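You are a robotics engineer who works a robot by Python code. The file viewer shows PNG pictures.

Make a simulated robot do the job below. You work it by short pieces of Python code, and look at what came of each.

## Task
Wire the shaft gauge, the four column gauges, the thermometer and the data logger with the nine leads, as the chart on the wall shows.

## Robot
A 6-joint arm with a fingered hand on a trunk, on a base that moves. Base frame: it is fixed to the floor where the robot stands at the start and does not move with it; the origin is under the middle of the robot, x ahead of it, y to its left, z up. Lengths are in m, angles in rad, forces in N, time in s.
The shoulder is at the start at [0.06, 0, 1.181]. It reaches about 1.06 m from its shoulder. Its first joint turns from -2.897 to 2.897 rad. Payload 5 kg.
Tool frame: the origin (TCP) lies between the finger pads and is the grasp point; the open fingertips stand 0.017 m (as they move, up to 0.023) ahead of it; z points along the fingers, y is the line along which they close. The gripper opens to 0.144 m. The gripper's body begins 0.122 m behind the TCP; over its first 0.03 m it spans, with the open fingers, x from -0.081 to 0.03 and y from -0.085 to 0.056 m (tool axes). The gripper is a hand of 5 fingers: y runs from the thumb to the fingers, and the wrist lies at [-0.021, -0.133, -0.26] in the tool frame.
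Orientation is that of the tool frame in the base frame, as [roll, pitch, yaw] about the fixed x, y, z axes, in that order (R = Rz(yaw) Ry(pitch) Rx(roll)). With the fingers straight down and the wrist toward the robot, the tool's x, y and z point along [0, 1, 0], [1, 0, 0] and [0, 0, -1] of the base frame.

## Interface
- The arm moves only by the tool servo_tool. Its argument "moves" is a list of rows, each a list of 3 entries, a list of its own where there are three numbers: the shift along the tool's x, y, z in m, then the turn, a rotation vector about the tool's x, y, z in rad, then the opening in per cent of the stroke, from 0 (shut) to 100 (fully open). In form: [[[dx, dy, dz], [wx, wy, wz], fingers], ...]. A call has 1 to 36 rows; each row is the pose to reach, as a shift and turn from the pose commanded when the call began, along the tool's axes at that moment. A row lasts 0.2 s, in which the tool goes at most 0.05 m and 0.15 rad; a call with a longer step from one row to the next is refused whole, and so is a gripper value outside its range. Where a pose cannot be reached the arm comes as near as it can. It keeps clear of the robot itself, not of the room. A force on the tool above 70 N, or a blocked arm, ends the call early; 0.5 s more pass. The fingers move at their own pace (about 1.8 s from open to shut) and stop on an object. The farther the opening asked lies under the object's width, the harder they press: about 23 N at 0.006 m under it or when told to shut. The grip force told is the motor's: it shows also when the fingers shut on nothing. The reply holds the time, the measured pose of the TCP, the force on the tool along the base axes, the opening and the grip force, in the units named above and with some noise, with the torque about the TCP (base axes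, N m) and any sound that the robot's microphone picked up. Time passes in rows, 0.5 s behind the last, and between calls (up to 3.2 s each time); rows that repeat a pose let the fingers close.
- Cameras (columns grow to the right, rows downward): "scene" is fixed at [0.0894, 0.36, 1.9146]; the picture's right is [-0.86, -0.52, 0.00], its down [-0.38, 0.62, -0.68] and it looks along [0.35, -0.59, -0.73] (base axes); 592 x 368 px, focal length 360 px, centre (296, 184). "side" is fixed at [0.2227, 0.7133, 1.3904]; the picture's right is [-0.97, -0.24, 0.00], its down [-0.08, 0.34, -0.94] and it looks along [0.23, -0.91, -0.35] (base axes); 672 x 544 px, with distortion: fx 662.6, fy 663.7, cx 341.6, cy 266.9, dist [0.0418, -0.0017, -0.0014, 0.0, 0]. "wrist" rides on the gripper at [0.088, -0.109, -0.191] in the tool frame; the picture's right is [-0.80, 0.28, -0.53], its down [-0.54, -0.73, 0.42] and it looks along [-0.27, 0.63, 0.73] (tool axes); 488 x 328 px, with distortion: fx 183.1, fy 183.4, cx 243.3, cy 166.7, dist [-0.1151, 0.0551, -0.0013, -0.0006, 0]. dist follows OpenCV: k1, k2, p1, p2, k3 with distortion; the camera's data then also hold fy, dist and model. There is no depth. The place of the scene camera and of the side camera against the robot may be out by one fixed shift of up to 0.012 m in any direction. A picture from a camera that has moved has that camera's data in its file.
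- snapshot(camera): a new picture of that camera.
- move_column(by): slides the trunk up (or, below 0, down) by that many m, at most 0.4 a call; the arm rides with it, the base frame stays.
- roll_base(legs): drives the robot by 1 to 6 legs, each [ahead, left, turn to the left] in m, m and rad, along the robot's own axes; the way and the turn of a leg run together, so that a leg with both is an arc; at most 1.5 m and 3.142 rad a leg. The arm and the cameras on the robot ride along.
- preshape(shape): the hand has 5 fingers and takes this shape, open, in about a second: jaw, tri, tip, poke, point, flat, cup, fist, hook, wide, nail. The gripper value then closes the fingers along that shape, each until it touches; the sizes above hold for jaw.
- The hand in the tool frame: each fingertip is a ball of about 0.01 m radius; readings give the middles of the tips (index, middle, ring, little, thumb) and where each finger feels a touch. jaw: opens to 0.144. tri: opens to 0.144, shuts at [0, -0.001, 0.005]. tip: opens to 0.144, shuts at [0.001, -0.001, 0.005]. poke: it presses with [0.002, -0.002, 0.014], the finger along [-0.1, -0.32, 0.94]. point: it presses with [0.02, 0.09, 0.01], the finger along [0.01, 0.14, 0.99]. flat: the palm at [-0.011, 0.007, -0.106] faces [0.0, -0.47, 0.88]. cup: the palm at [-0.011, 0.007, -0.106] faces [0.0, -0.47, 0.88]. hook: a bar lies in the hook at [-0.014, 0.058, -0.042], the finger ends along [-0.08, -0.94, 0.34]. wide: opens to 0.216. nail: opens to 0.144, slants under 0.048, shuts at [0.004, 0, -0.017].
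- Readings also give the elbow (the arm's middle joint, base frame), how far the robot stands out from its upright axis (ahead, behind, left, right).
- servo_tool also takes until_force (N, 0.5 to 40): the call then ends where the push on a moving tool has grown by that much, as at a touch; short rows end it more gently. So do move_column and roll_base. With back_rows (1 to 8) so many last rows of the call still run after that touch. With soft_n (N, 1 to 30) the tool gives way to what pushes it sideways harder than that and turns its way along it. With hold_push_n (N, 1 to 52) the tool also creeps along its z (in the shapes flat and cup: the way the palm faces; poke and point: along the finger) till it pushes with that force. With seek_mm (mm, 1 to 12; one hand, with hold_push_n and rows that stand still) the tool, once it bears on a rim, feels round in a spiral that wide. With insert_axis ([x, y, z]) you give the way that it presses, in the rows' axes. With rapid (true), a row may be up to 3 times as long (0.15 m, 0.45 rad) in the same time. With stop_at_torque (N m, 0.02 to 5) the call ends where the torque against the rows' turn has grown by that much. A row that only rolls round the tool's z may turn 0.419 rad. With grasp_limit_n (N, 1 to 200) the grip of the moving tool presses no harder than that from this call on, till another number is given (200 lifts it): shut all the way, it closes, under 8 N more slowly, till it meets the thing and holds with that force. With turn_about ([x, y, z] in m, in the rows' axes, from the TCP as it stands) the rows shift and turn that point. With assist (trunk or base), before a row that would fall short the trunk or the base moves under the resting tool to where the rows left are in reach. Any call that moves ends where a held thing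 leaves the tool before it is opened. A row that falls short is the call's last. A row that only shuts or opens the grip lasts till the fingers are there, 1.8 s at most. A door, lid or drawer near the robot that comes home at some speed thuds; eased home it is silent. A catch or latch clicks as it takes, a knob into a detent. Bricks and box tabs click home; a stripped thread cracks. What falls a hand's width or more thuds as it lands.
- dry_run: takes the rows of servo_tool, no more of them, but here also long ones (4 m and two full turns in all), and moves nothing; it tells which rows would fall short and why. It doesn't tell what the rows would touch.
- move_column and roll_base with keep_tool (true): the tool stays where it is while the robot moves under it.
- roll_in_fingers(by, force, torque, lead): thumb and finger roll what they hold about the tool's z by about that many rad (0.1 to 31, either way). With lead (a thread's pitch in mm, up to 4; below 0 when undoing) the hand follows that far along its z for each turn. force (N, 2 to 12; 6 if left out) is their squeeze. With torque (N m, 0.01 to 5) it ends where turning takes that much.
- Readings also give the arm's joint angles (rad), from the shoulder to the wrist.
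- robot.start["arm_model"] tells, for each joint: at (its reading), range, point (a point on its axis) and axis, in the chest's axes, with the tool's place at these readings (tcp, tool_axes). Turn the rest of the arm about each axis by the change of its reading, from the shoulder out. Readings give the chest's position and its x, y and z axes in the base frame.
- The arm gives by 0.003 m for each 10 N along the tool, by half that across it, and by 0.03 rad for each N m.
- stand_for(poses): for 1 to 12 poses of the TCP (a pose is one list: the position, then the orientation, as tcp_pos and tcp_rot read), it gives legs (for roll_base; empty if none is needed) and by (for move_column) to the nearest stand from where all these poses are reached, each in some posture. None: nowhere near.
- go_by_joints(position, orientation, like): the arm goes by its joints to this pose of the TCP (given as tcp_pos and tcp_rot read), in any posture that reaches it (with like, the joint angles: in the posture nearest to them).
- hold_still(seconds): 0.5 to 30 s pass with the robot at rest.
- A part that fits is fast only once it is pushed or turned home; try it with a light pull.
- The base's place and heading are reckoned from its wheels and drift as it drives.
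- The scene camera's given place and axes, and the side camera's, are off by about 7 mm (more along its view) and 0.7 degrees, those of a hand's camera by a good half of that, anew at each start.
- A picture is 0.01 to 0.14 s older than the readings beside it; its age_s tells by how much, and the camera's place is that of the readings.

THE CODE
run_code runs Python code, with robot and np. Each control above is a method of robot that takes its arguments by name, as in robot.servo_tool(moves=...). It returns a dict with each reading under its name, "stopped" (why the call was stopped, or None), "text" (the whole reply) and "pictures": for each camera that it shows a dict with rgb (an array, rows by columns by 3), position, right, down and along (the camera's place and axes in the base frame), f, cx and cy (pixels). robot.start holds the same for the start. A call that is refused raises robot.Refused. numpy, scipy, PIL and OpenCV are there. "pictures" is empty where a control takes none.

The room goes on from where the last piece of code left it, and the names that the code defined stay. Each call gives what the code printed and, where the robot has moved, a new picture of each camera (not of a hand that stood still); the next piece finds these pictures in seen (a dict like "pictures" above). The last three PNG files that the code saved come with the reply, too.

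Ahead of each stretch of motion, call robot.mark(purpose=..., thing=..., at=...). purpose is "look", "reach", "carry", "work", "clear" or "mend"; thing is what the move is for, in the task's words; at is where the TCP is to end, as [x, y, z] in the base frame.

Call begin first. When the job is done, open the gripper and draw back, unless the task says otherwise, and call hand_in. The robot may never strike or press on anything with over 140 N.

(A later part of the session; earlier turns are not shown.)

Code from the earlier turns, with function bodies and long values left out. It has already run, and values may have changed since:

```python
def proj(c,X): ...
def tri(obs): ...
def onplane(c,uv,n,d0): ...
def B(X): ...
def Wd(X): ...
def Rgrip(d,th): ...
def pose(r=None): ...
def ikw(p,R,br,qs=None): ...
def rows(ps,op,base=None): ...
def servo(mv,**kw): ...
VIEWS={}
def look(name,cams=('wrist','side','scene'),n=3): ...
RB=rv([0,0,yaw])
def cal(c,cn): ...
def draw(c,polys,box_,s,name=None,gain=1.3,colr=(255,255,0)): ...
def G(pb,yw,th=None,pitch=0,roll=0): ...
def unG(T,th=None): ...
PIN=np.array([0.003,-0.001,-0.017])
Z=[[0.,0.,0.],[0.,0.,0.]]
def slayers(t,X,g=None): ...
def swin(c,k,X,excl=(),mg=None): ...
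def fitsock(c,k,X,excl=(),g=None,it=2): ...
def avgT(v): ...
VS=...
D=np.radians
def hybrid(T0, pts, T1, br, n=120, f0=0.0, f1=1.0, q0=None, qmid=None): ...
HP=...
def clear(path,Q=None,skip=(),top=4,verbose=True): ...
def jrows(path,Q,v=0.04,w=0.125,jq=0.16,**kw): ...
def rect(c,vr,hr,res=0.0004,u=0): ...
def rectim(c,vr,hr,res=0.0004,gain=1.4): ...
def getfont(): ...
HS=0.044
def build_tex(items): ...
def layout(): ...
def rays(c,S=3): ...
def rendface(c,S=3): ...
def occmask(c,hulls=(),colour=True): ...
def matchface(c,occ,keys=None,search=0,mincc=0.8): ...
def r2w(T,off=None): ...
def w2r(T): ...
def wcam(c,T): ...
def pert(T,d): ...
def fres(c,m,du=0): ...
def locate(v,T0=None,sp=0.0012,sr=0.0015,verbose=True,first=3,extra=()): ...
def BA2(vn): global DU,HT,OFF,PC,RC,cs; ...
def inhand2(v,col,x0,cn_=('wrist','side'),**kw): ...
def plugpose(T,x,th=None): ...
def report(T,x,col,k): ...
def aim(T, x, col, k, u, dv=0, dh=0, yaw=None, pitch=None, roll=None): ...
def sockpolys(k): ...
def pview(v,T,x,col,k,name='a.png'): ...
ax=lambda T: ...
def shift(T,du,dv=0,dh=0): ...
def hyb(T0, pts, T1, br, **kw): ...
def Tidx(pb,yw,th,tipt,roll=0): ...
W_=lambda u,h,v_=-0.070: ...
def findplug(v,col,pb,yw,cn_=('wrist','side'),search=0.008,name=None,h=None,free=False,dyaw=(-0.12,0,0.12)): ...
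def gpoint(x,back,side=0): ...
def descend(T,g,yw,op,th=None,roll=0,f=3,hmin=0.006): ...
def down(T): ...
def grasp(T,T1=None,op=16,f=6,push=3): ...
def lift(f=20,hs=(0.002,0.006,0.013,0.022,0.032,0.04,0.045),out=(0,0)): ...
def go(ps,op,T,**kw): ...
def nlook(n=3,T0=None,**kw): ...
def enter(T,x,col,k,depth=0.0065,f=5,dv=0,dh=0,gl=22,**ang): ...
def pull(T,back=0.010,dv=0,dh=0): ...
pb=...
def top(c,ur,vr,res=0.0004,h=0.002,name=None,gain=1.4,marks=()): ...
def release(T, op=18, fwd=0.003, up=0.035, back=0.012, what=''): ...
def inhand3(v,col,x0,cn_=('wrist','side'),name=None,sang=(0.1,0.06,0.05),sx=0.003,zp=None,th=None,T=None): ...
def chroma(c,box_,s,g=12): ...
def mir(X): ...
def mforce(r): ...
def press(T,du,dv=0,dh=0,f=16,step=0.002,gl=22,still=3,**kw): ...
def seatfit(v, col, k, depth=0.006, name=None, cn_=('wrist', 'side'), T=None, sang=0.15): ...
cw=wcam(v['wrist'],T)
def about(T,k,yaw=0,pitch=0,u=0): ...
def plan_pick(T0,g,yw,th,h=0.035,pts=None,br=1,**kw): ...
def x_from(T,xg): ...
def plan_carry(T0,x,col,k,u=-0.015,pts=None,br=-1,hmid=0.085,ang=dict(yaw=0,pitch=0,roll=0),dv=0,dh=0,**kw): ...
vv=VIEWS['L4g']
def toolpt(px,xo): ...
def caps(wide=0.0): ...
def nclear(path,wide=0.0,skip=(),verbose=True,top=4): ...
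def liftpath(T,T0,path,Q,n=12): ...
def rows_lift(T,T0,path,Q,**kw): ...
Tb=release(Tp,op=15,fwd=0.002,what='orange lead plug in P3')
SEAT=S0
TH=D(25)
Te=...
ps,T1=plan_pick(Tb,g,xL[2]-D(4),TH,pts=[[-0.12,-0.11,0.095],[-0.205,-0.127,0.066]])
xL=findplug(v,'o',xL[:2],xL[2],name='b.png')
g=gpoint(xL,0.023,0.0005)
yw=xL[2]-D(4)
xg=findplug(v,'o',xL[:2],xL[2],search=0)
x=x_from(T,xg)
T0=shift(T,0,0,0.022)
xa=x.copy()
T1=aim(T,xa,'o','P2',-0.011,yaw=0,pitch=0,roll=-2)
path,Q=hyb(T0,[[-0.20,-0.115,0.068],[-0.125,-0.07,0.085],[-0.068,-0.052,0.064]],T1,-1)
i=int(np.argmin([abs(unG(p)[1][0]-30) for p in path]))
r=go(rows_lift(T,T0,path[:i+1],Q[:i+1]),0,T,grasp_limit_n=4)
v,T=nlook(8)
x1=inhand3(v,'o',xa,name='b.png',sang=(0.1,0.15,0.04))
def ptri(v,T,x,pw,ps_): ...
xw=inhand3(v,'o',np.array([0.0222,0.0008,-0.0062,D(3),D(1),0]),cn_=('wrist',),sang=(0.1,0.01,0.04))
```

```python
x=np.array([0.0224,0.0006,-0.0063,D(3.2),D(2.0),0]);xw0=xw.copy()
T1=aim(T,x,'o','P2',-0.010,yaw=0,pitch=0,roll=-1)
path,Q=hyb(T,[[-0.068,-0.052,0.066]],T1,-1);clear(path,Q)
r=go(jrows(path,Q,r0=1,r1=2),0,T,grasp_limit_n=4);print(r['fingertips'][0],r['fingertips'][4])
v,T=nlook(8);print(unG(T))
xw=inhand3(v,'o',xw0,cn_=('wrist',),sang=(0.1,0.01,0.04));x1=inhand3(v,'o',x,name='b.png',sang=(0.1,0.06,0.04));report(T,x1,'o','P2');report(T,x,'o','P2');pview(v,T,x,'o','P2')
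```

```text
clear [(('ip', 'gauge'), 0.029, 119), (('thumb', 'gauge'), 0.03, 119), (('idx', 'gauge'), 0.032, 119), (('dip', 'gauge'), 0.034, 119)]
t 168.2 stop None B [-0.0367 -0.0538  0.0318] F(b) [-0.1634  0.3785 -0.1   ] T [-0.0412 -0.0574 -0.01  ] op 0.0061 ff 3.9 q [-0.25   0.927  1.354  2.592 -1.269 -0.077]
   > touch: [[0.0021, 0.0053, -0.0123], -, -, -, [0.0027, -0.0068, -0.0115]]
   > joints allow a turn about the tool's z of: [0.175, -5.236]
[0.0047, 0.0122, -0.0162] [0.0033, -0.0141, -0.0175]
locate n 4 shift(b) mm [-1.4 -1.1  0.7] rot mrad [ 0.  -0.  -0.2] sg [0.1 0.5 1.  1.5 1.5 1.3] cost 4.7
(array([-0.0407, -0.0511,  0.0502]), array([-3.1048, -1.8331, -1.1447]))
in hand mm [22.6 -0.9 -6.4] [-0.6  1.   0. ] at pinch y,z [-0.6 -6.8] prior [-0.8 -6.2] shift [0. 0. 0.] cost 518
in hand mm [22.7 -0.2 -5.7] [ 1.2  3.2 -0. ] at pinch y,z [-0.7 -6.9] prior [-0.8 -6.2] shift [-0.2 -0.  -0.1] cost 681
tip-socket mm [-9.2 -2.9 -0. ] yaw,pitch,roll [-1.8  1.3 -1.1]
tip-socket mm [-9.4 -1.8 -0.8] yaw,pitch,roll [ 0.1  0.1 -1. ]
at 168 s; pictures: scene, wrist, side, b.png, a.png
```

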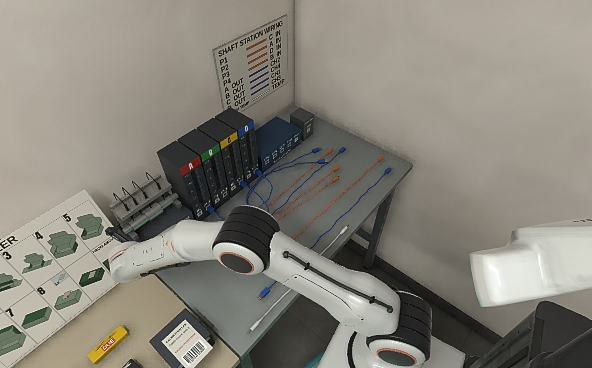

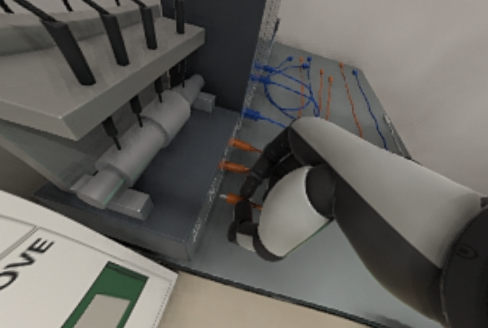

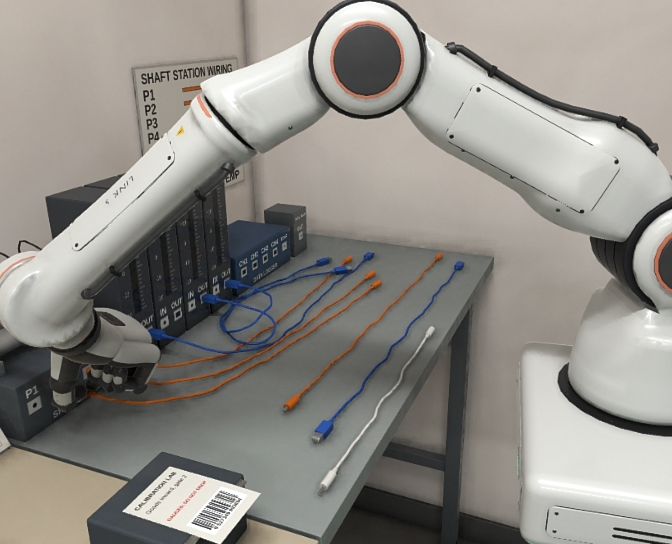

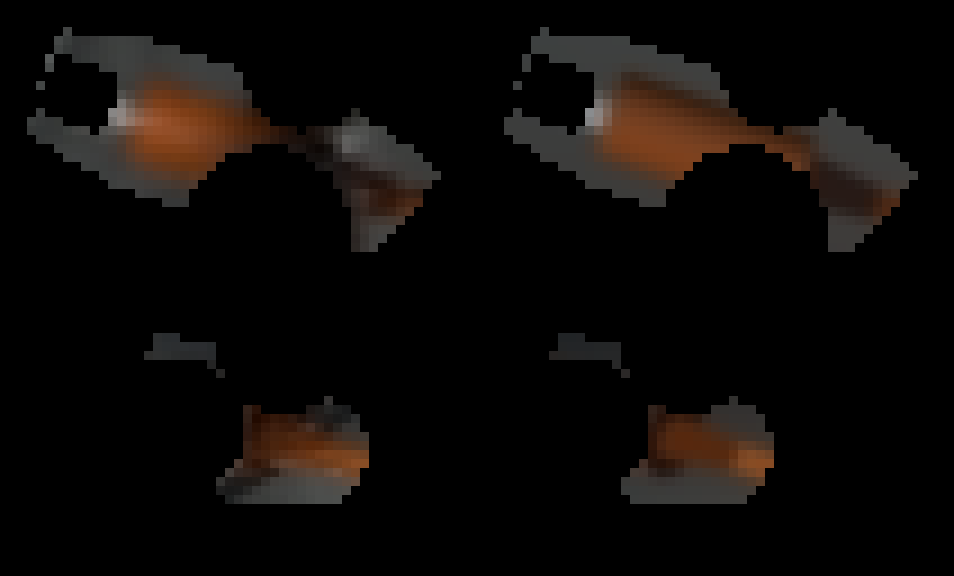

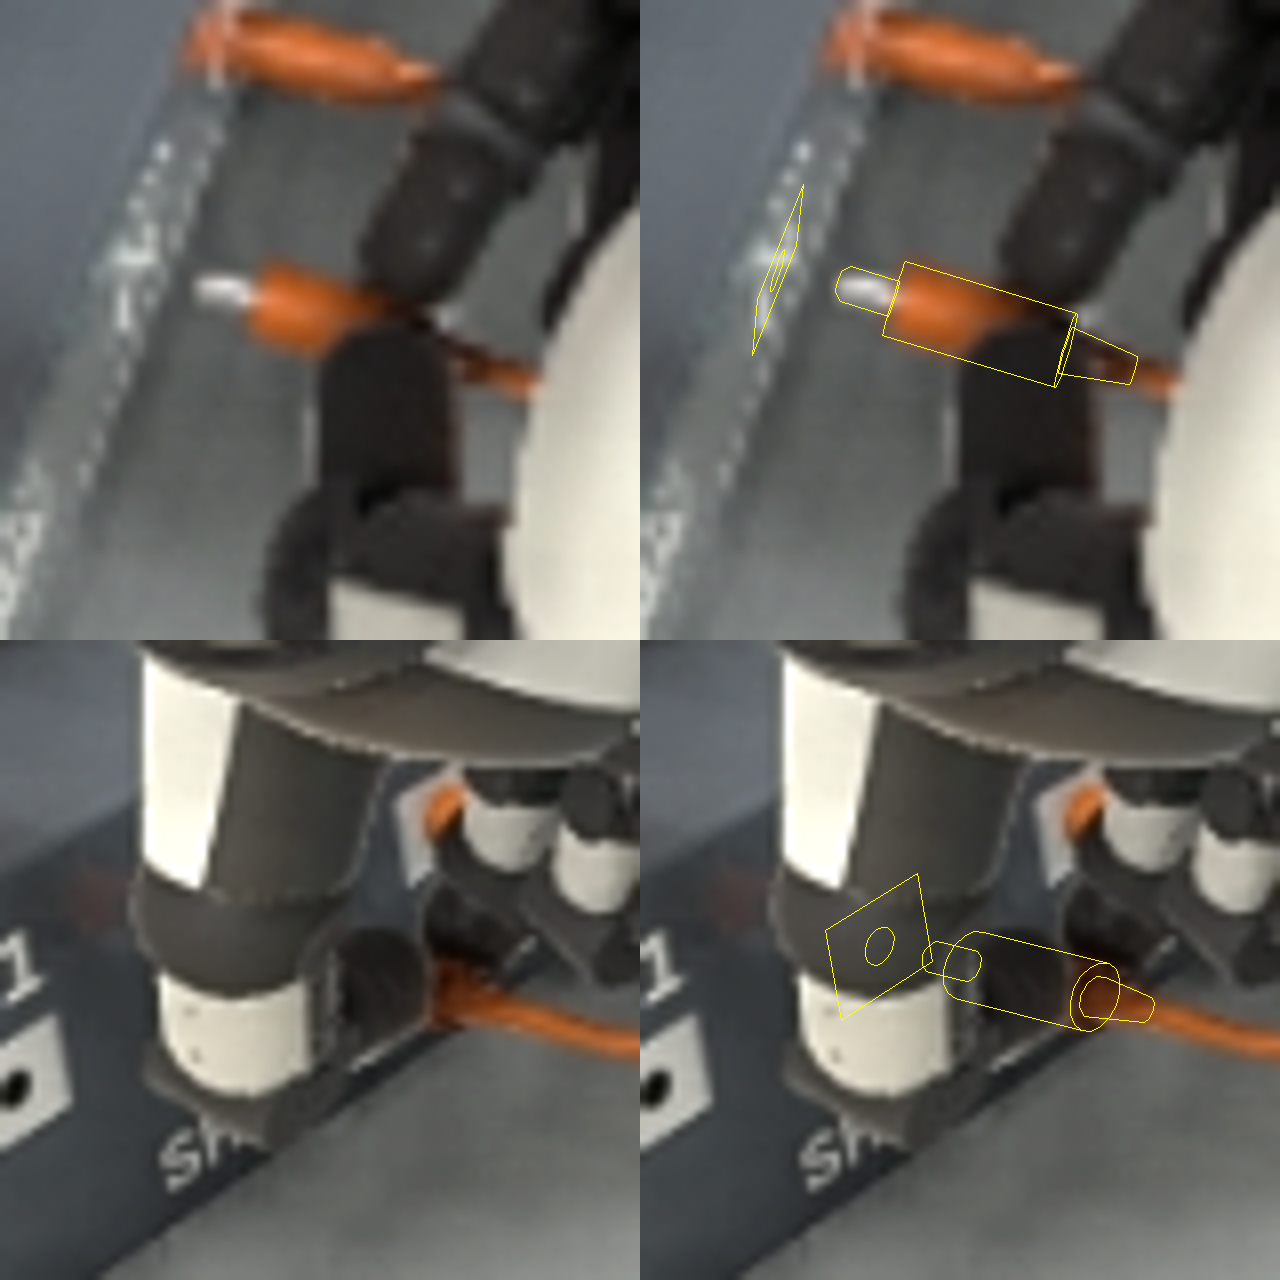

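```python
x=np.array([0.0226,0.0003,-0.0060,D(2.3),D(2.5),0])
r,Tc=enter(T,x,'o','P2',depth=0.007,f=5,gl=9,yaw=-0.5,pitch=-1,roll=-1)
v=look('p2c',n=6);T=locate(v,first=1);print(unG(T));report(T,x,'o','P2');print(r['fingertips'][0],r['fingertips'][4])
xs=seatfit(v,'o','P2',0.004,name='b.png');pview(v,T,x,'o','P2')
```

```text
tip-socket mm [-9.3 -2.2 -0.5] yaw,pitch,roll [-0.8  0.6 -1.1]
t 169.7 stop None B [-0.0227 -0.0506  0.0326] F(b) [-2.43    1.2227  0.1   ] T [-0.0099 -0.0016  0.02  ] op 0.0039 ff 9.2 q [-0.239  0.974  1.251  2.651 -1.319 -0.145]
   > touch: [[0.0002, 0.0055, -0.0085], -, -, -, [0.0007, -0.0062, -0.0077]]
   > joints allow a turn about the tool's z of: [0.175, -5.236]
locate n 0 shift(b) mm [0. 0. 0.] rot mrad [0. 0. 0.] sg [1.2 1.2 1.2 1.5 1.5 1.5] cost 0.0
(array([-0.0246, -0.0476,  0.0511]), array([-3.0524, -3.7813, -1.1585]))
tip-socket mm [ 6.6  1.3 -0.6] yaw,pitch,roll [-0.7 -1.3 -1. ]
[0.0044, 0.0124, -0.015] [0.0033, -0.0141, -0.0175]
seat depth mm 2.2 of 9.1 yaw,pitch [-2.8  0.4] shifts [ 0.2  0.3 -0.1 -0.2 -0.1 -0.1] cost 651
at 170 s; pictures: scene, wrist, side, b.png, a.png
```

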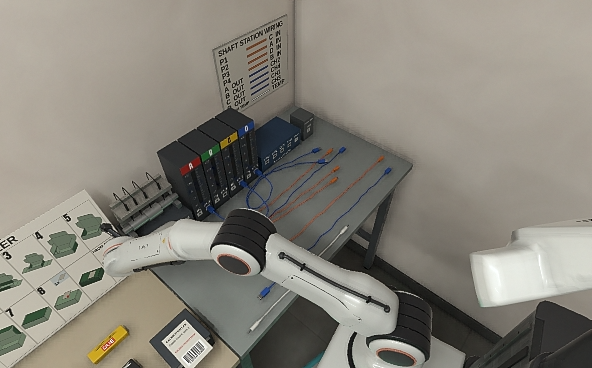

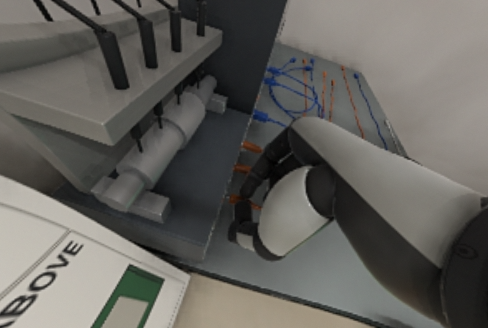

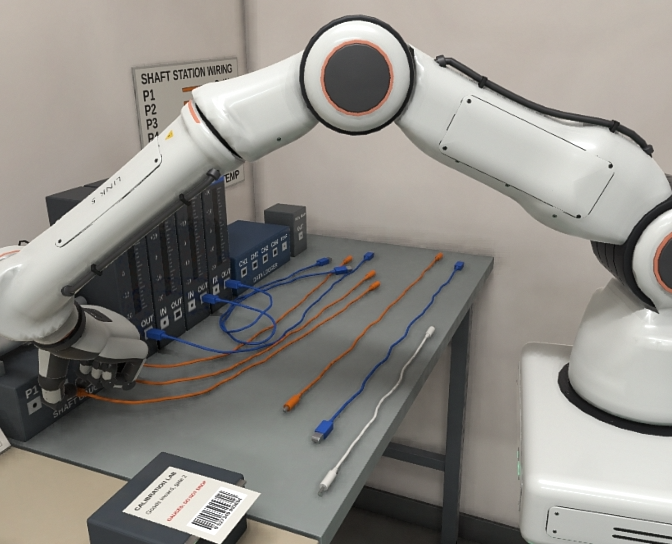

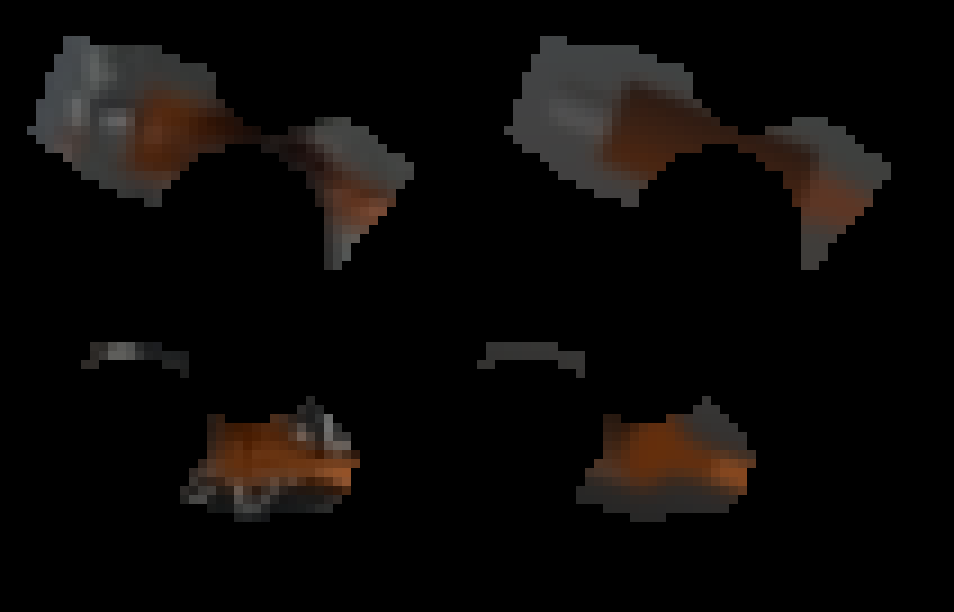

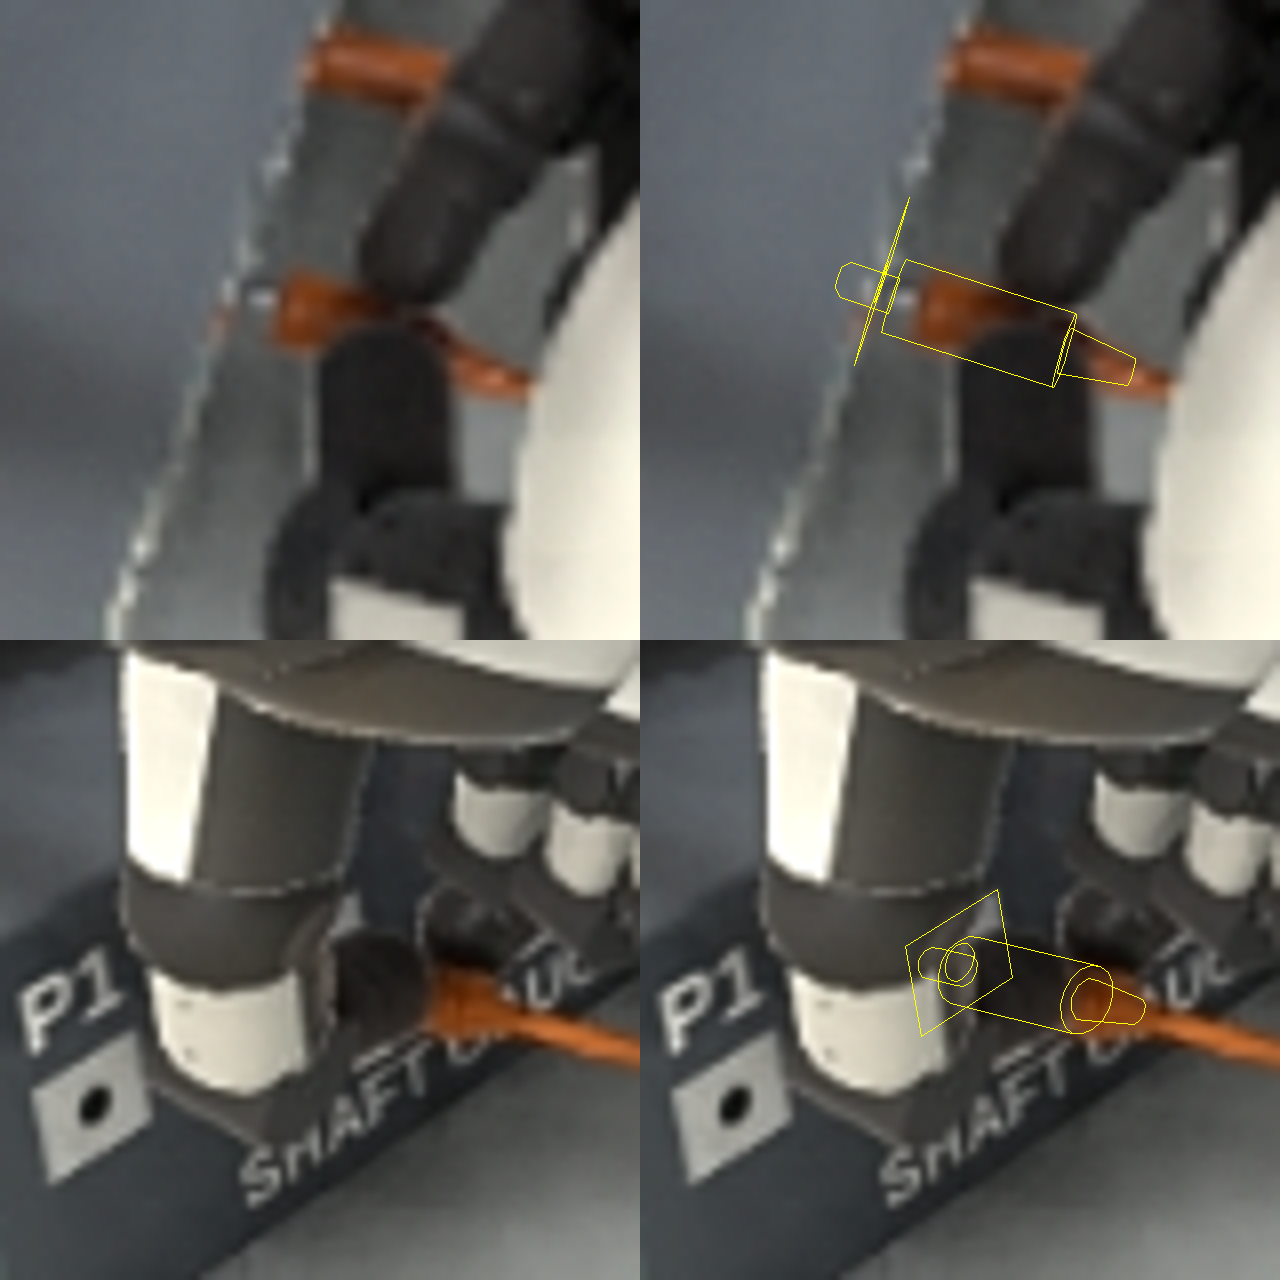

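```python
robot.mark(purpose='work',thing='orange lead plug in P2',at=[float(a) for a in shift(T,0.008)[0]])
ps=[Tc,Tc]+[shift(Tc,a,0.0002,0) for a in (0.002,0.005,0.008,0.0105,0.0105)]
r=servo(rows(ps,0,Tc),until_force=13,grasp_limit_n=19);print('F mean(b)',mforce(r).round(1),r['fingertips'][0],r['fingertips'][4]);Tc=ps[-1]
v=look('p2d',n=6);T=locate(v,first=1);print(unG(T),unG(Tc))
xs=seatfit(v,'o','P2',0.007,name='b.png');pview(v,T,x,'o','P2')
```

```text
t 171.3 stop None B [-0.0144 -0.0501  0.0329] F(b) [-9.2228  0.0069 -0.4   ] T [ 0.0228 -0.0773 -0.03  ] op 0.0038 ff 19.0 q [-0.236  1.002  1.199  2.663 -1.337 -0.164]
   > touch: [[-0.0003, 0.005, -0.0084], -, -, -, [0.0003, -0.005, -0.0087]]
   > joints allow a turn about the tool's z of: [0.175, -4.363]
   > heard: snap
F mean(b) [-9.2  0.  -0.4] [0.0051, 0.0114, -0.0159] [0.0021, -0.0136, -0.0175]
locate n 0 shift(b) mm [0. 0. 0.] rot mrad [0. 0. 0.] sg [1.2 1.2 1.2 1.5 1.5 1.5] cost 0.0
(array([-0.016 , -0.0466,  0.0511]), array([-3.0438, -3.7213, -1.2331])) (array([-0.0138, -0.0488,  0.0515]), array([-2.8475, -3.4566, -1.1415]))
seat depth mm 7.1 of 9.1 yaw,pitch [-6.3 -2. ] shifts [ 0.   0.2 -0.1  0.   0.  -0. ] cost 303
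at 171 s; pictures: scene, wrist, side, b.png, a.png
```

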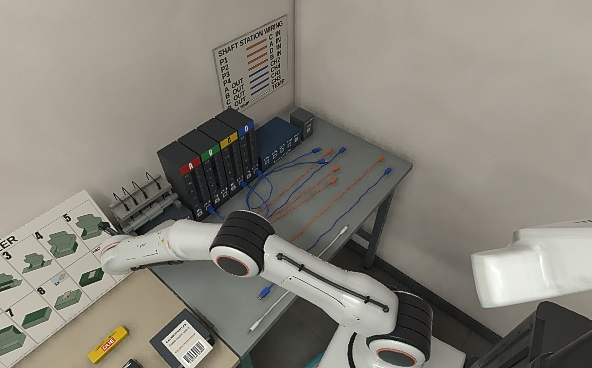

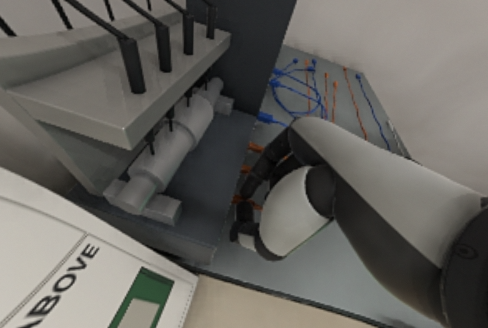

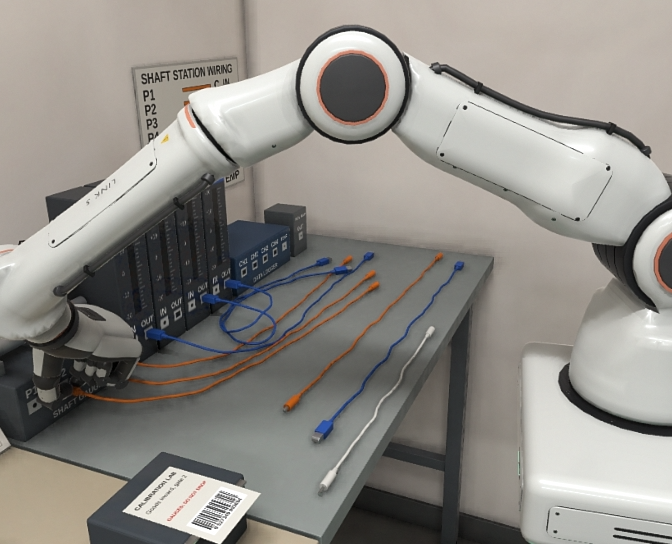

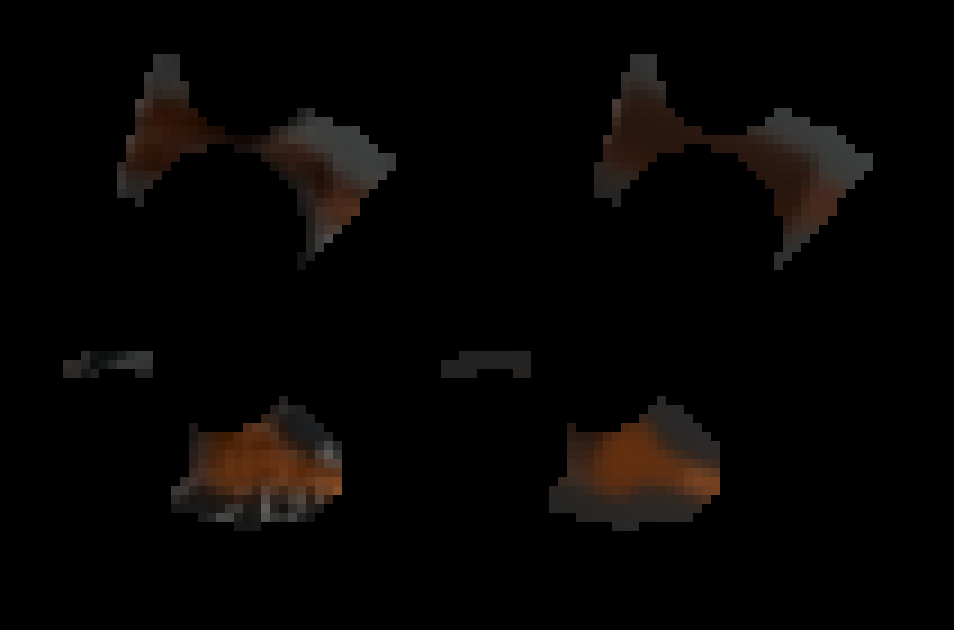

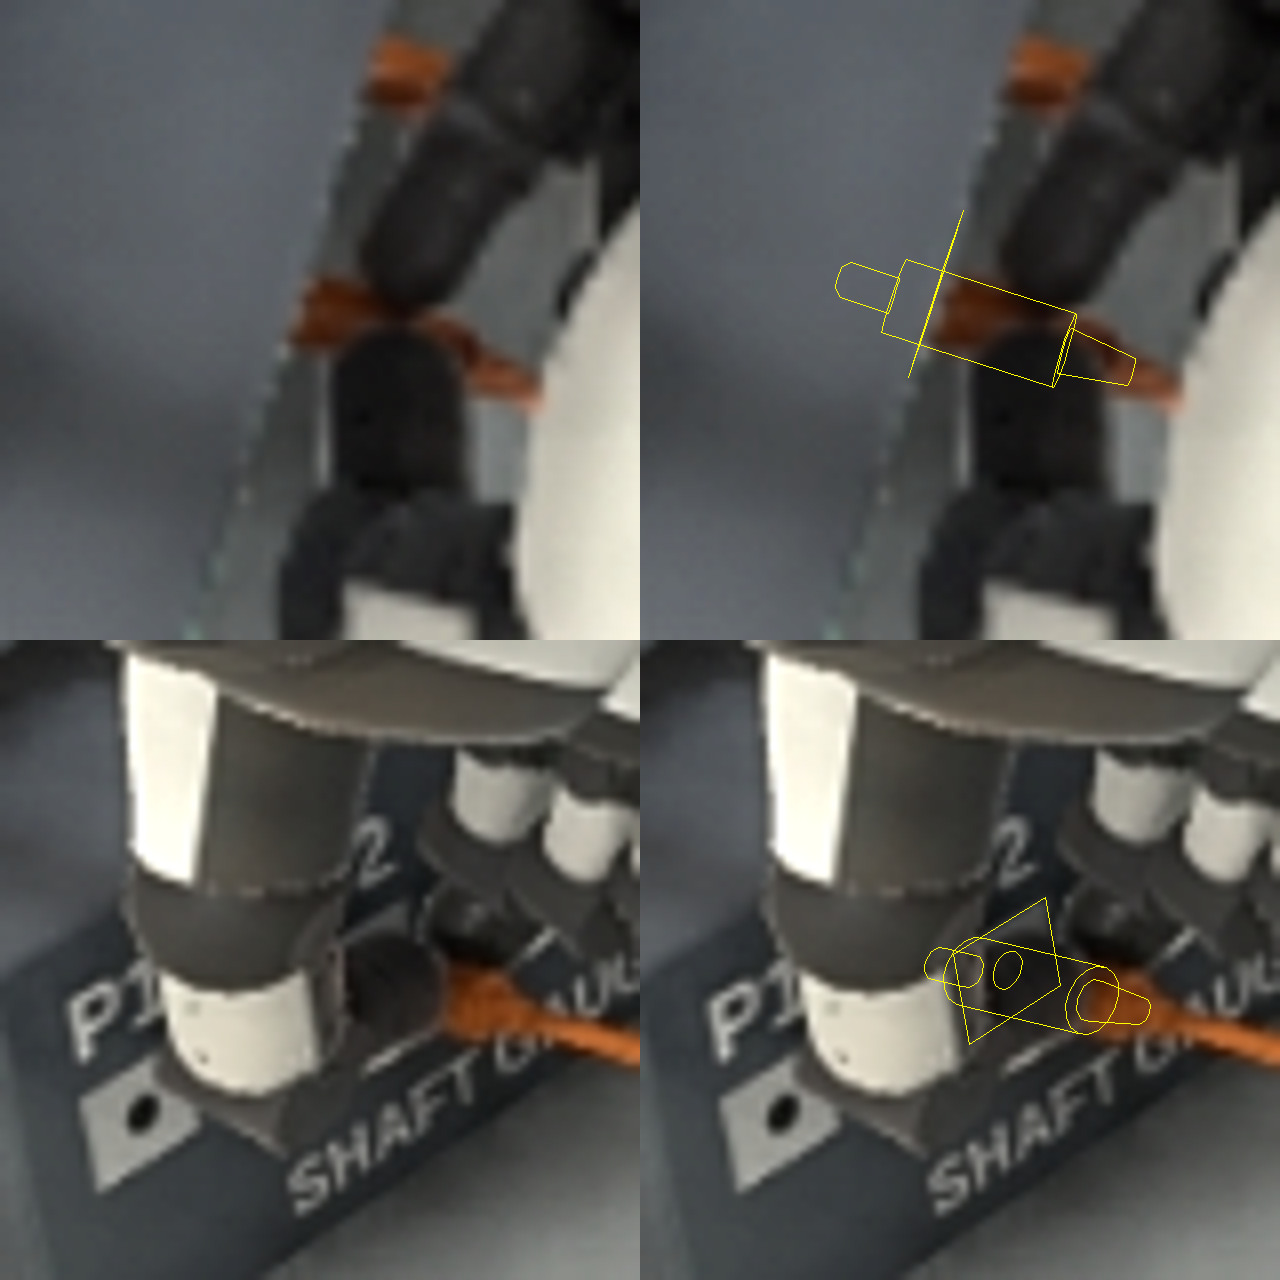

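```python
f=pull(Tc,0.0085,-0.0006);print('pull',f)
assert f>2.5
Tp=r2w(pose());Tb=release(Tp,op=15,fwd=0.002,what='orange lead plug in P2');SEAT['P2']='o'
v,Tb=nlook(6)
for k in ('P2','P3','P4'): seatfit(v,'o',k,0.009,cn_=('wrist',))
c2=cal(v['side'],'side');uv=proj(c2,Wd([0,-0.1,HS]))[0];draw(c2,[],(uv[0]-60,uv[1]-45,uv[0]+60,uv[1]+45),9,gain=1.5,name='a.png')
```

```text
t 172.4 stop None B [-0.0188 -0.0499  0.0352] F(b) [ 3.6157 -0.4201 -1.9   ] T [ 0.0364  0.087  -0.02  ] op 0.0021 ff 19.2 q [-0.237  0.983  1.232  2.655 -1.323 -0.152]
   > mean force: [5.12, -0.75, -1.99]
   > touch: [[0.0047, 0.005, -0.0085], -, -, -, [0.0045, -0.0056, -0.0077]]
   > joints allow a turn about the tool's z of: [0.175, -5.411]
pull 3.6157272177012887
t 174.1 stop None B [-0.0299 -0.051   0.0709] F(b) [0.3947 0.0648 0.8   ] T [-0.0065  0.0395  0.    ] op 0.0223 ff 0.1 q [-0.243  0.895  1.297  2.672 -1.347 -0.161]
   > joints allow a turn about the tool's z of: [0.175, -1.92]
locate n 2 shift(b) mm [-0.9  1.1 -2.1] rot mrad [0.2 0.1 0.8] sg [0.3 1.  2.4 1.5 1.5 1.7] cost 3.0
seat depth mm 7.4 of 9.1 yaw,pitch [-8.1  1.4] shifts [ 0.1  0.4 -0.2  0.   0.   0. ] cost 317
seat depth mm 10.3 of 9.1 yaw,pitch [-0.6 -0.2] shifts [ 0.1  0.7 -0.4  0.   0.   0. ] cost 216
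seat depth mm 6.0 of 9.1 yaw,pitch [-6.   4.5] shifts [ 0.1  0.2 -0.1  0.   0.   0. ] cost 323
at 174 s; pictures: scene, wrist, side, a.png
```

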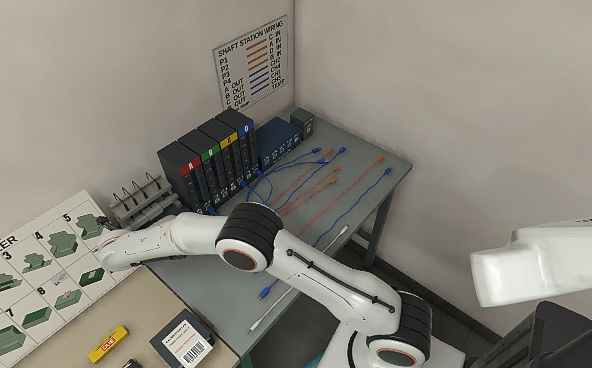

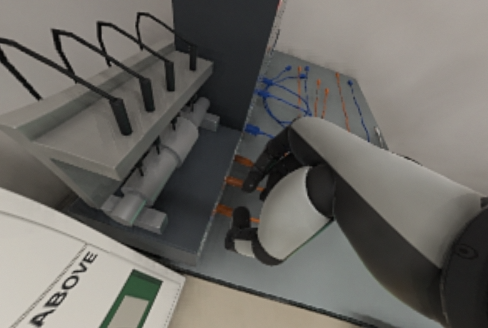

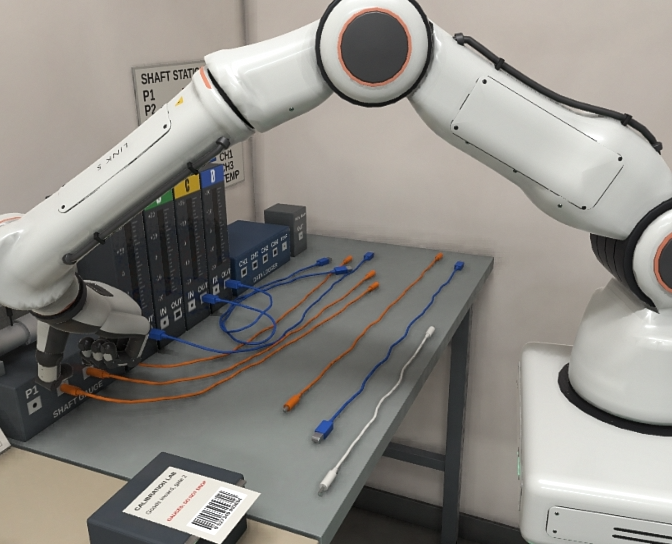

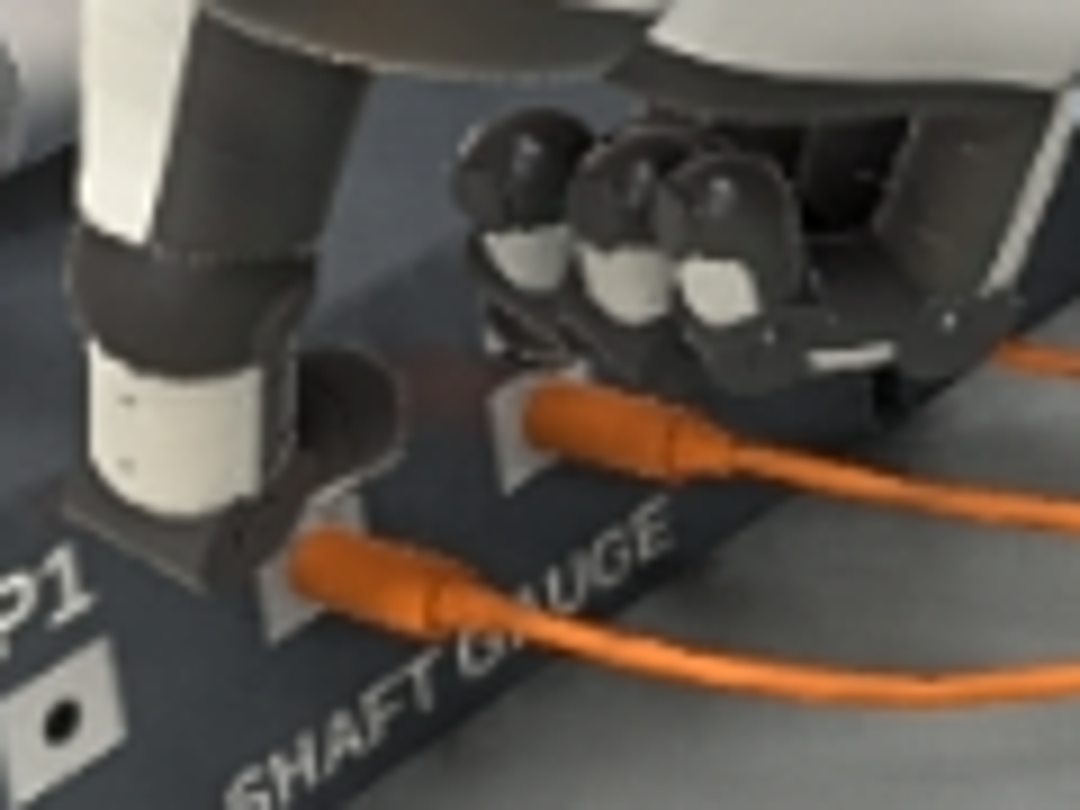

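```python
for k in ('P2','P3'): seatfit(v,'o',k,0.009,cn_=('side',),sang=0.08)
csn=cal(v['scene'],'scene');pb=onplane(csn,(143,263),Z,Wd([0,0,0])[2]);print('bottom right',B(pb))
for vv_ in (B(pb)[1],B(pb)[1]+0.02):
    print('top right',B(onplane(csn,(84,190),RB[:,1],RB[:,1]@Wd([0,vv_,0]))))
vv=VIEWS['L5g'];cw=wcam(vv['wrist'],vv['T']);print(B(onplane(cw,(138,62),Z,Wd([0,0,0])[2])),B(onplane(cw,(0,8),Z,Wd([0,0,0])[2])))
Te=G([-0.014,0,HS+0.007],D(-3),th=D(24))
for k in ('cam','wrist','flange','tbase'): print(k,B(Te[0]+Te[1]@np.array(HP[k][0])))
print(ikw(*w2r(Te),-1))
```

```text
seat depth mm 8.1 of 9.1 yaw,pitch [-1.3  1.5] shifts [-0. -0.  0. -0.  0.  0.] cost 656
seat depth mm 8.6 of 9.1 yaw,pitch [1.7 0.8] shifts [ 0.   0.   0.  -0.  -0.   0.1] cost 404
Traceback (most recent call last):
  File "code105", line 2, in <module>
    csn=cal(v['scene'],'scene');pb=onplane(csn,(143,263),Z,Wd([0,0,0])[2]);print('bottom right',B(pb))
                                   ~~~~~~~^^^^^^^^^^^^^^^^^^^^^^^^^^^^^^^^
  File "code3", line 29, in onplane
    d=ray(c,uv);n=np.array(n,float);t=(d0-n@c['position'])/(d@n);return c['position']+np.multiply.outer(t,d) if np.ndim(t)==0 else c['position']+t[:,None]*d
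                                                            ~^~
ValueError: matmul: Input operand 1 has a mismatch in its core dimension 0, with gufunc signature (n?,k),(k,m?)->(n?,m?) (size 2 is different from 3)
at 174 s; pictures: none, as the robot has not moved
```

```python
Zv=np.array([0,0,1.])
pb=onplane(csn,(143,263),Zv,Wd([0,0,0])[2]);print('bottom right',B(pb))
for vv_ in (B(pb)[1],B(pb)[1]+0.02):
    print('top right',B(onplane(csn,(84,190),RB[:,1],RB[:,1]@Wd([0,vv_,0]))))
vv=VIEWS['L5g'];cw=wcam(vv['wrist'],vv['T']);print(B(onplane(cw,(138,62),Zv,Wd([0,0,0])[2])),B(onplane(cw,(0,8),Zv,Wd([0,0,0])[2])))
Te=G([-0.014,0,HS+0.007],D(-3),th=D(24))
for k in ('cam','wrist','flange','tbase'): print(k,B(Te[0]+Te[1]@np.array(HP[k][0])))
print(ikw(*w2r(Te),-1)); print(Z)
```

```text
bottom right [ 0.0128  0.0355 -0.    ]
top right [0.2072 0.0355 0.219 ]
top right [0.0712 0.0555 0.335 ]
[0.0398 0.0627 0.    ] [0.0482 0.2976 0.    ]
cam [-0.0036  0.1166  0.2576]
wrist [-0.1277  0.1381  0.2632]
flange [-0.102   0.0837  0.1993]
tbase [-0.0475  0.0348  0.1426]
[-0.2972  1.0305  0.      1.1489  2.6789 -1.3577 -0.0911]
[[0.0, 0.0, 0.0], [0.0, 0.0, 0.0]]
at 174 s; pictures: none, as the robot has not moved
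```

```python
TH=D(25)
xL=np.array([-0.290,-0.177,D(88)]);g=gpoint(xL,0.024)
ps,T1=plan_pick(Tb,g,xL[2]-D(4),TH,pts=[[-0.15,-0.115,0.095],[-0.27,-0.19,0.066]])
robot.mark(purpose='reach',thing='orange lead, plug for P1',at=[float(a) for a in G([*g,0.010],xL[2]-D(4))[0]])
r=go(ps,14,Tb)
v,T=nlook(4);print(unG(T))
xL=findplug(v,'o',xL[:2],xL[2],name='b.png')
top(wcam(v['wrist'],T),(-0.42,-0.14),(-0.06,-0.34),0.0004,h=0.003,name='a.png')
```

```text
clear [(('thumb', 'gauge'), 0.022, 0), (('ip', 'gauge'), 0.023, 0), (('idx', 'gauge'), 0.024, 0), (('dip', 'gauge'), 0.029, 0)]
q end [ 0.61  0.42  0.    2.43  1.8   0.7  -2.27] qmin [-0.24  0.26  0.    1.3   1.8  -1.34 -2.27] qmax [ 0.61  0.89  0.    2.43  2.67  0.7  -0.16]
17 rows every row is in reach
fingertips at the last pose, as now bent (base frame): [[0.521, -0.113, 0.896], [0.485, -0.141, 0.937], [0.474, -0.165, 0.938], [0.467, -0.182, 0.939], [0.478, -0.102, 0.898]]
t 178.0 stop None B [-0.2915 -0.199   0.0183] F(b) [ 0.2783 -0.461  -0.3   ] T [-0.0296 -0.0049 -0.01  ] op 0.0194 ff 0.0 q [ 0.607  0.415  2.429  1.805  0.695 -2.265]
   > joints allow a turn about the tool's z of: [0.698, -1.222]
locate n 32 shift(b) mm [-0.9 -0.   0.4] rot mrad [ 0.9 -0.7 -0.1] sg [0.3 0.2 0.5 0.5 1.6 0.7] cost 14.0
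(array([-0.2929, -0.2026,  0.0363]), array([83.9169, -0.06  , -0.013 ]))
plug front [-0.2903 -0.1767  0.005 ] yaw,pitch,roll [88.5  0.   0. ] cost 606 n [377, 402]
at 178 s; pictures: scene, wrist, side, b.png, a.png
```

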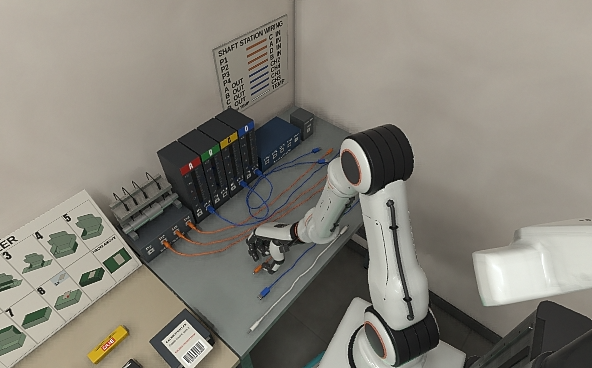

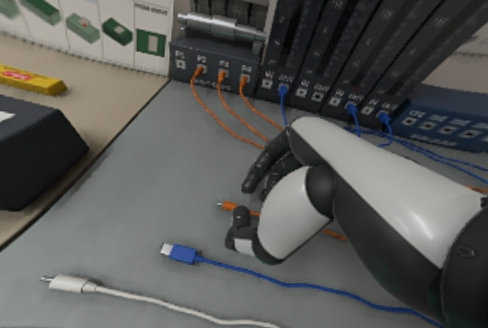

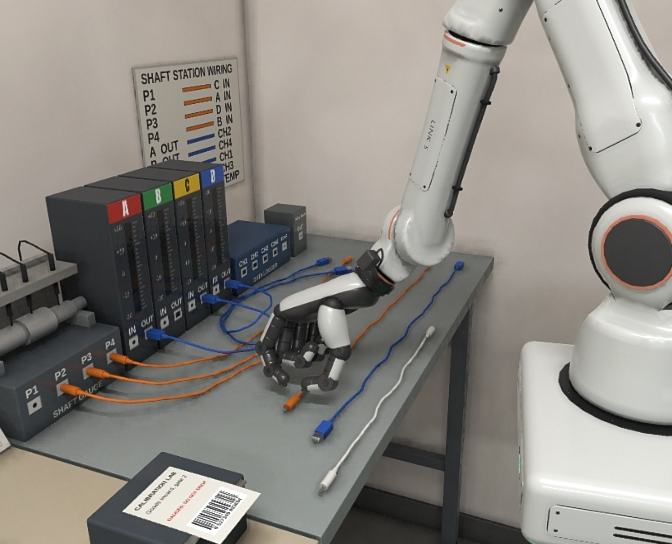

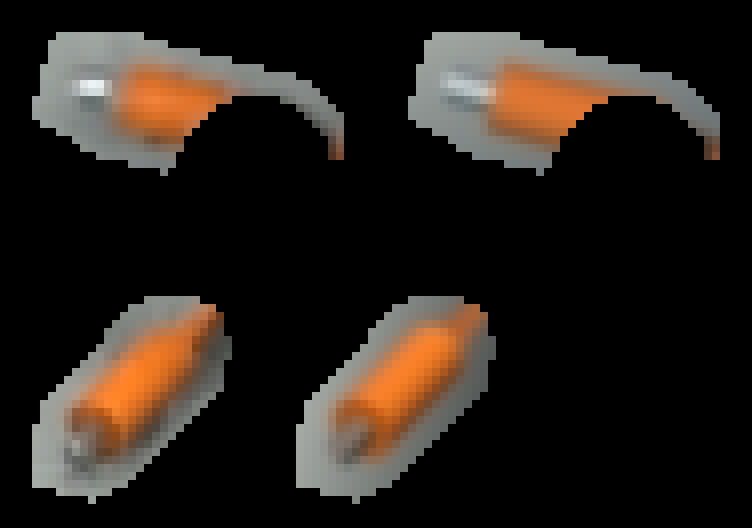

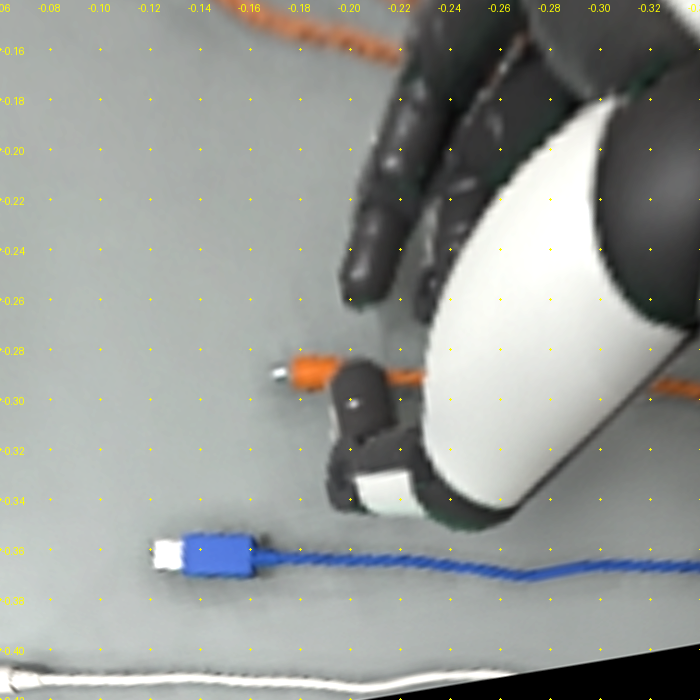

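```python
VIEWS['L7pre']=v
g=gpoint(xL,0.024,0.0005);yw=xL[2]-D(4)
r=descend(T,g,yw,14,roll=D(0.5));T=r2w(pose());print(unG(T))
r=grasp(T,f=4)
v=look('L7g',n=6);T=locate(v);print(unG(T))
xg=findplug(v,'o',xL[:2],xL[2],search=0);x=x_from(T,xg);x[5]=0;print(x)
assert r['touch'] and r['touch'][0] and r['touch'][4]
T0=shift(T,0,0,0.022)
xa=x.copy();xa[2]=-0.0062;xa[3]=D(2);xa[1]=0.0005;xa[4]=D(1.5)
T1=aim(T,xa,'o','P1',-0.011,yaw=0,pitch=0,roll=-1)
path,Q=hyb(T0,[[-0.262,-0.175,0.068],[-0.15,-0.055,0.082],[-0.070,-0.004,0.064]],T1,-1);clear(path,Q);nclear(path)
robot.mark(purpose='carry',thing='orange lead, plug to P1',at=[float(a) for a in shift(T1,0.015)[0]])
r=go(rows_lift(T,T0,path,Q),0,T,grasp_limit_n=4);print(r['fingertips'][0],r['fingertips'][4])
v,T=nlook(8);print(unG(T))
x1=inhand3(v,'o',xa,name='b.png',sang=(0.1,0.06,0.04));report(T,x1,'o','P1');pview(v,T,x1,'o','P1')
```

```text
t 180.4 stop stopped in row 10: the force on the tool changed by as much as was asked; the commanded pose now lies on the row's line, as far along as the tool got B [-0.2884 -0.1965 -0.0074] F(b) [ 0.2945 -0.5597  0.7   ] T [0.0165 0.023  0.01  ] op 0.021 ff 0.1 q [ 0.599  0.503  2.396  1.855  0.719 -2.342]
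   > joints allow a turn about the tool's z of: [0.698, -1.222]
   > stopped in row 10: the force on the tool changed by as much as was asked; the commanded pose now lies on the row's line, as far along as the tool got
(array([-0.2892, -0.2003,  0.0101]), array([84.4194,  0.1841,  0.4691]))
t 182.7 stop None B [-0.2886 -0.1964 -0.0069] F(b) [-1.3445  1.4008  3.    ] T [ 0.0032 -0.0197  0.    ] op 0.0057 ff 4.3 q [ 0.6    0.504  2.395  1.857  0.719 -2.346]
   > mean force: [-0.78, 0.55, 3.67]
   > touch: [[0.0035, 0.0047, -0.0134], -, -, -, [0.0015, -0.0064, -0.0137]]
   > joints allow a turn about the tool's z of: [0.698, -1.222]
[0.0045, 0.0114, -0.0159] [0.0025, -0.0149, -0.0179]
locate n 25 shift(b) mm [-0.4  0.4 -0. ] rot mrad [-0.  -0.2 -0.3] sg [0.3 0.2 0.4 0.5 1.4 0.8] cost 10.5
(array([-0.2897, -0.2001,  0.0103]), array([84.4187,  0.1574,  0.4811]))
plug front [-0.2891 -0.1772  0.005 ] yaw,pitch,roll [88.5  0.   0. ] cost 768 n [440, 251]
[ 0.0228  0.0016 -0.0054  0.0708 -0.0033  0.    ]
clear [(('thumb', 'gauge'), 0.032, 119), (('lit', 'table'), 0.032, 0), (('idx', 'gauge'), 0.033, 119), (('dip', 'gauge'), 0.034, 119)]
plug clear mm [(('idx2', 'P2'), 9.3, 119), (('idx', 'P2'), 9.5, 119), (('mid', 'P2'), 23.9, 119), (('ring', 'P2'), 42.6, 119)]
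t 187.8 stop None B [-0.0389  0.0007  0.0309] F(b) [-0.4757  0.4286  0.1   ] T [ 0.0099  0.0016 -0.01  ] op 0.0052 ff 3.2 q [-0.325  0.974  1.272  2.642 -1.332 -0.051]
   > touch: [[0.001, 0.0043, -0.0107], -, -, -, [0.0027, -0.006, -0.0107]]
   > joints allow a turn about the tool's z of: [0.175, -5.236]
[0.0045, 0.0114, -0.0159] [0.0025, -0.0149, -0.0179]
locate n 2 shift(b) mm [-0.9  0.4 -0.2] rot mrad [ 0.  -0.  -0.5] sg [0.2 0.8 1.  1.5 1.5 1.6] cost 1.1
(array([-0.0429,  0.0032,  0.0487]), array([-1.9004, -1.5502, -1.2451]))
in hand mm [22.8 -0.1 -6.8] [ 0.2  1.2 -0. ] at pinch y,z [-0.2 -7.3] prior [ 0.1 -6.4] shift [-0.5 -0.4 -0. ] cost 813
tip-socket mm [-11.2   2.   -2.8] yaw,pitch,roll [-1.6 -0.3 -1.2]
at 188 s; pictures: scene, wrist, side, b.png, a.png
```

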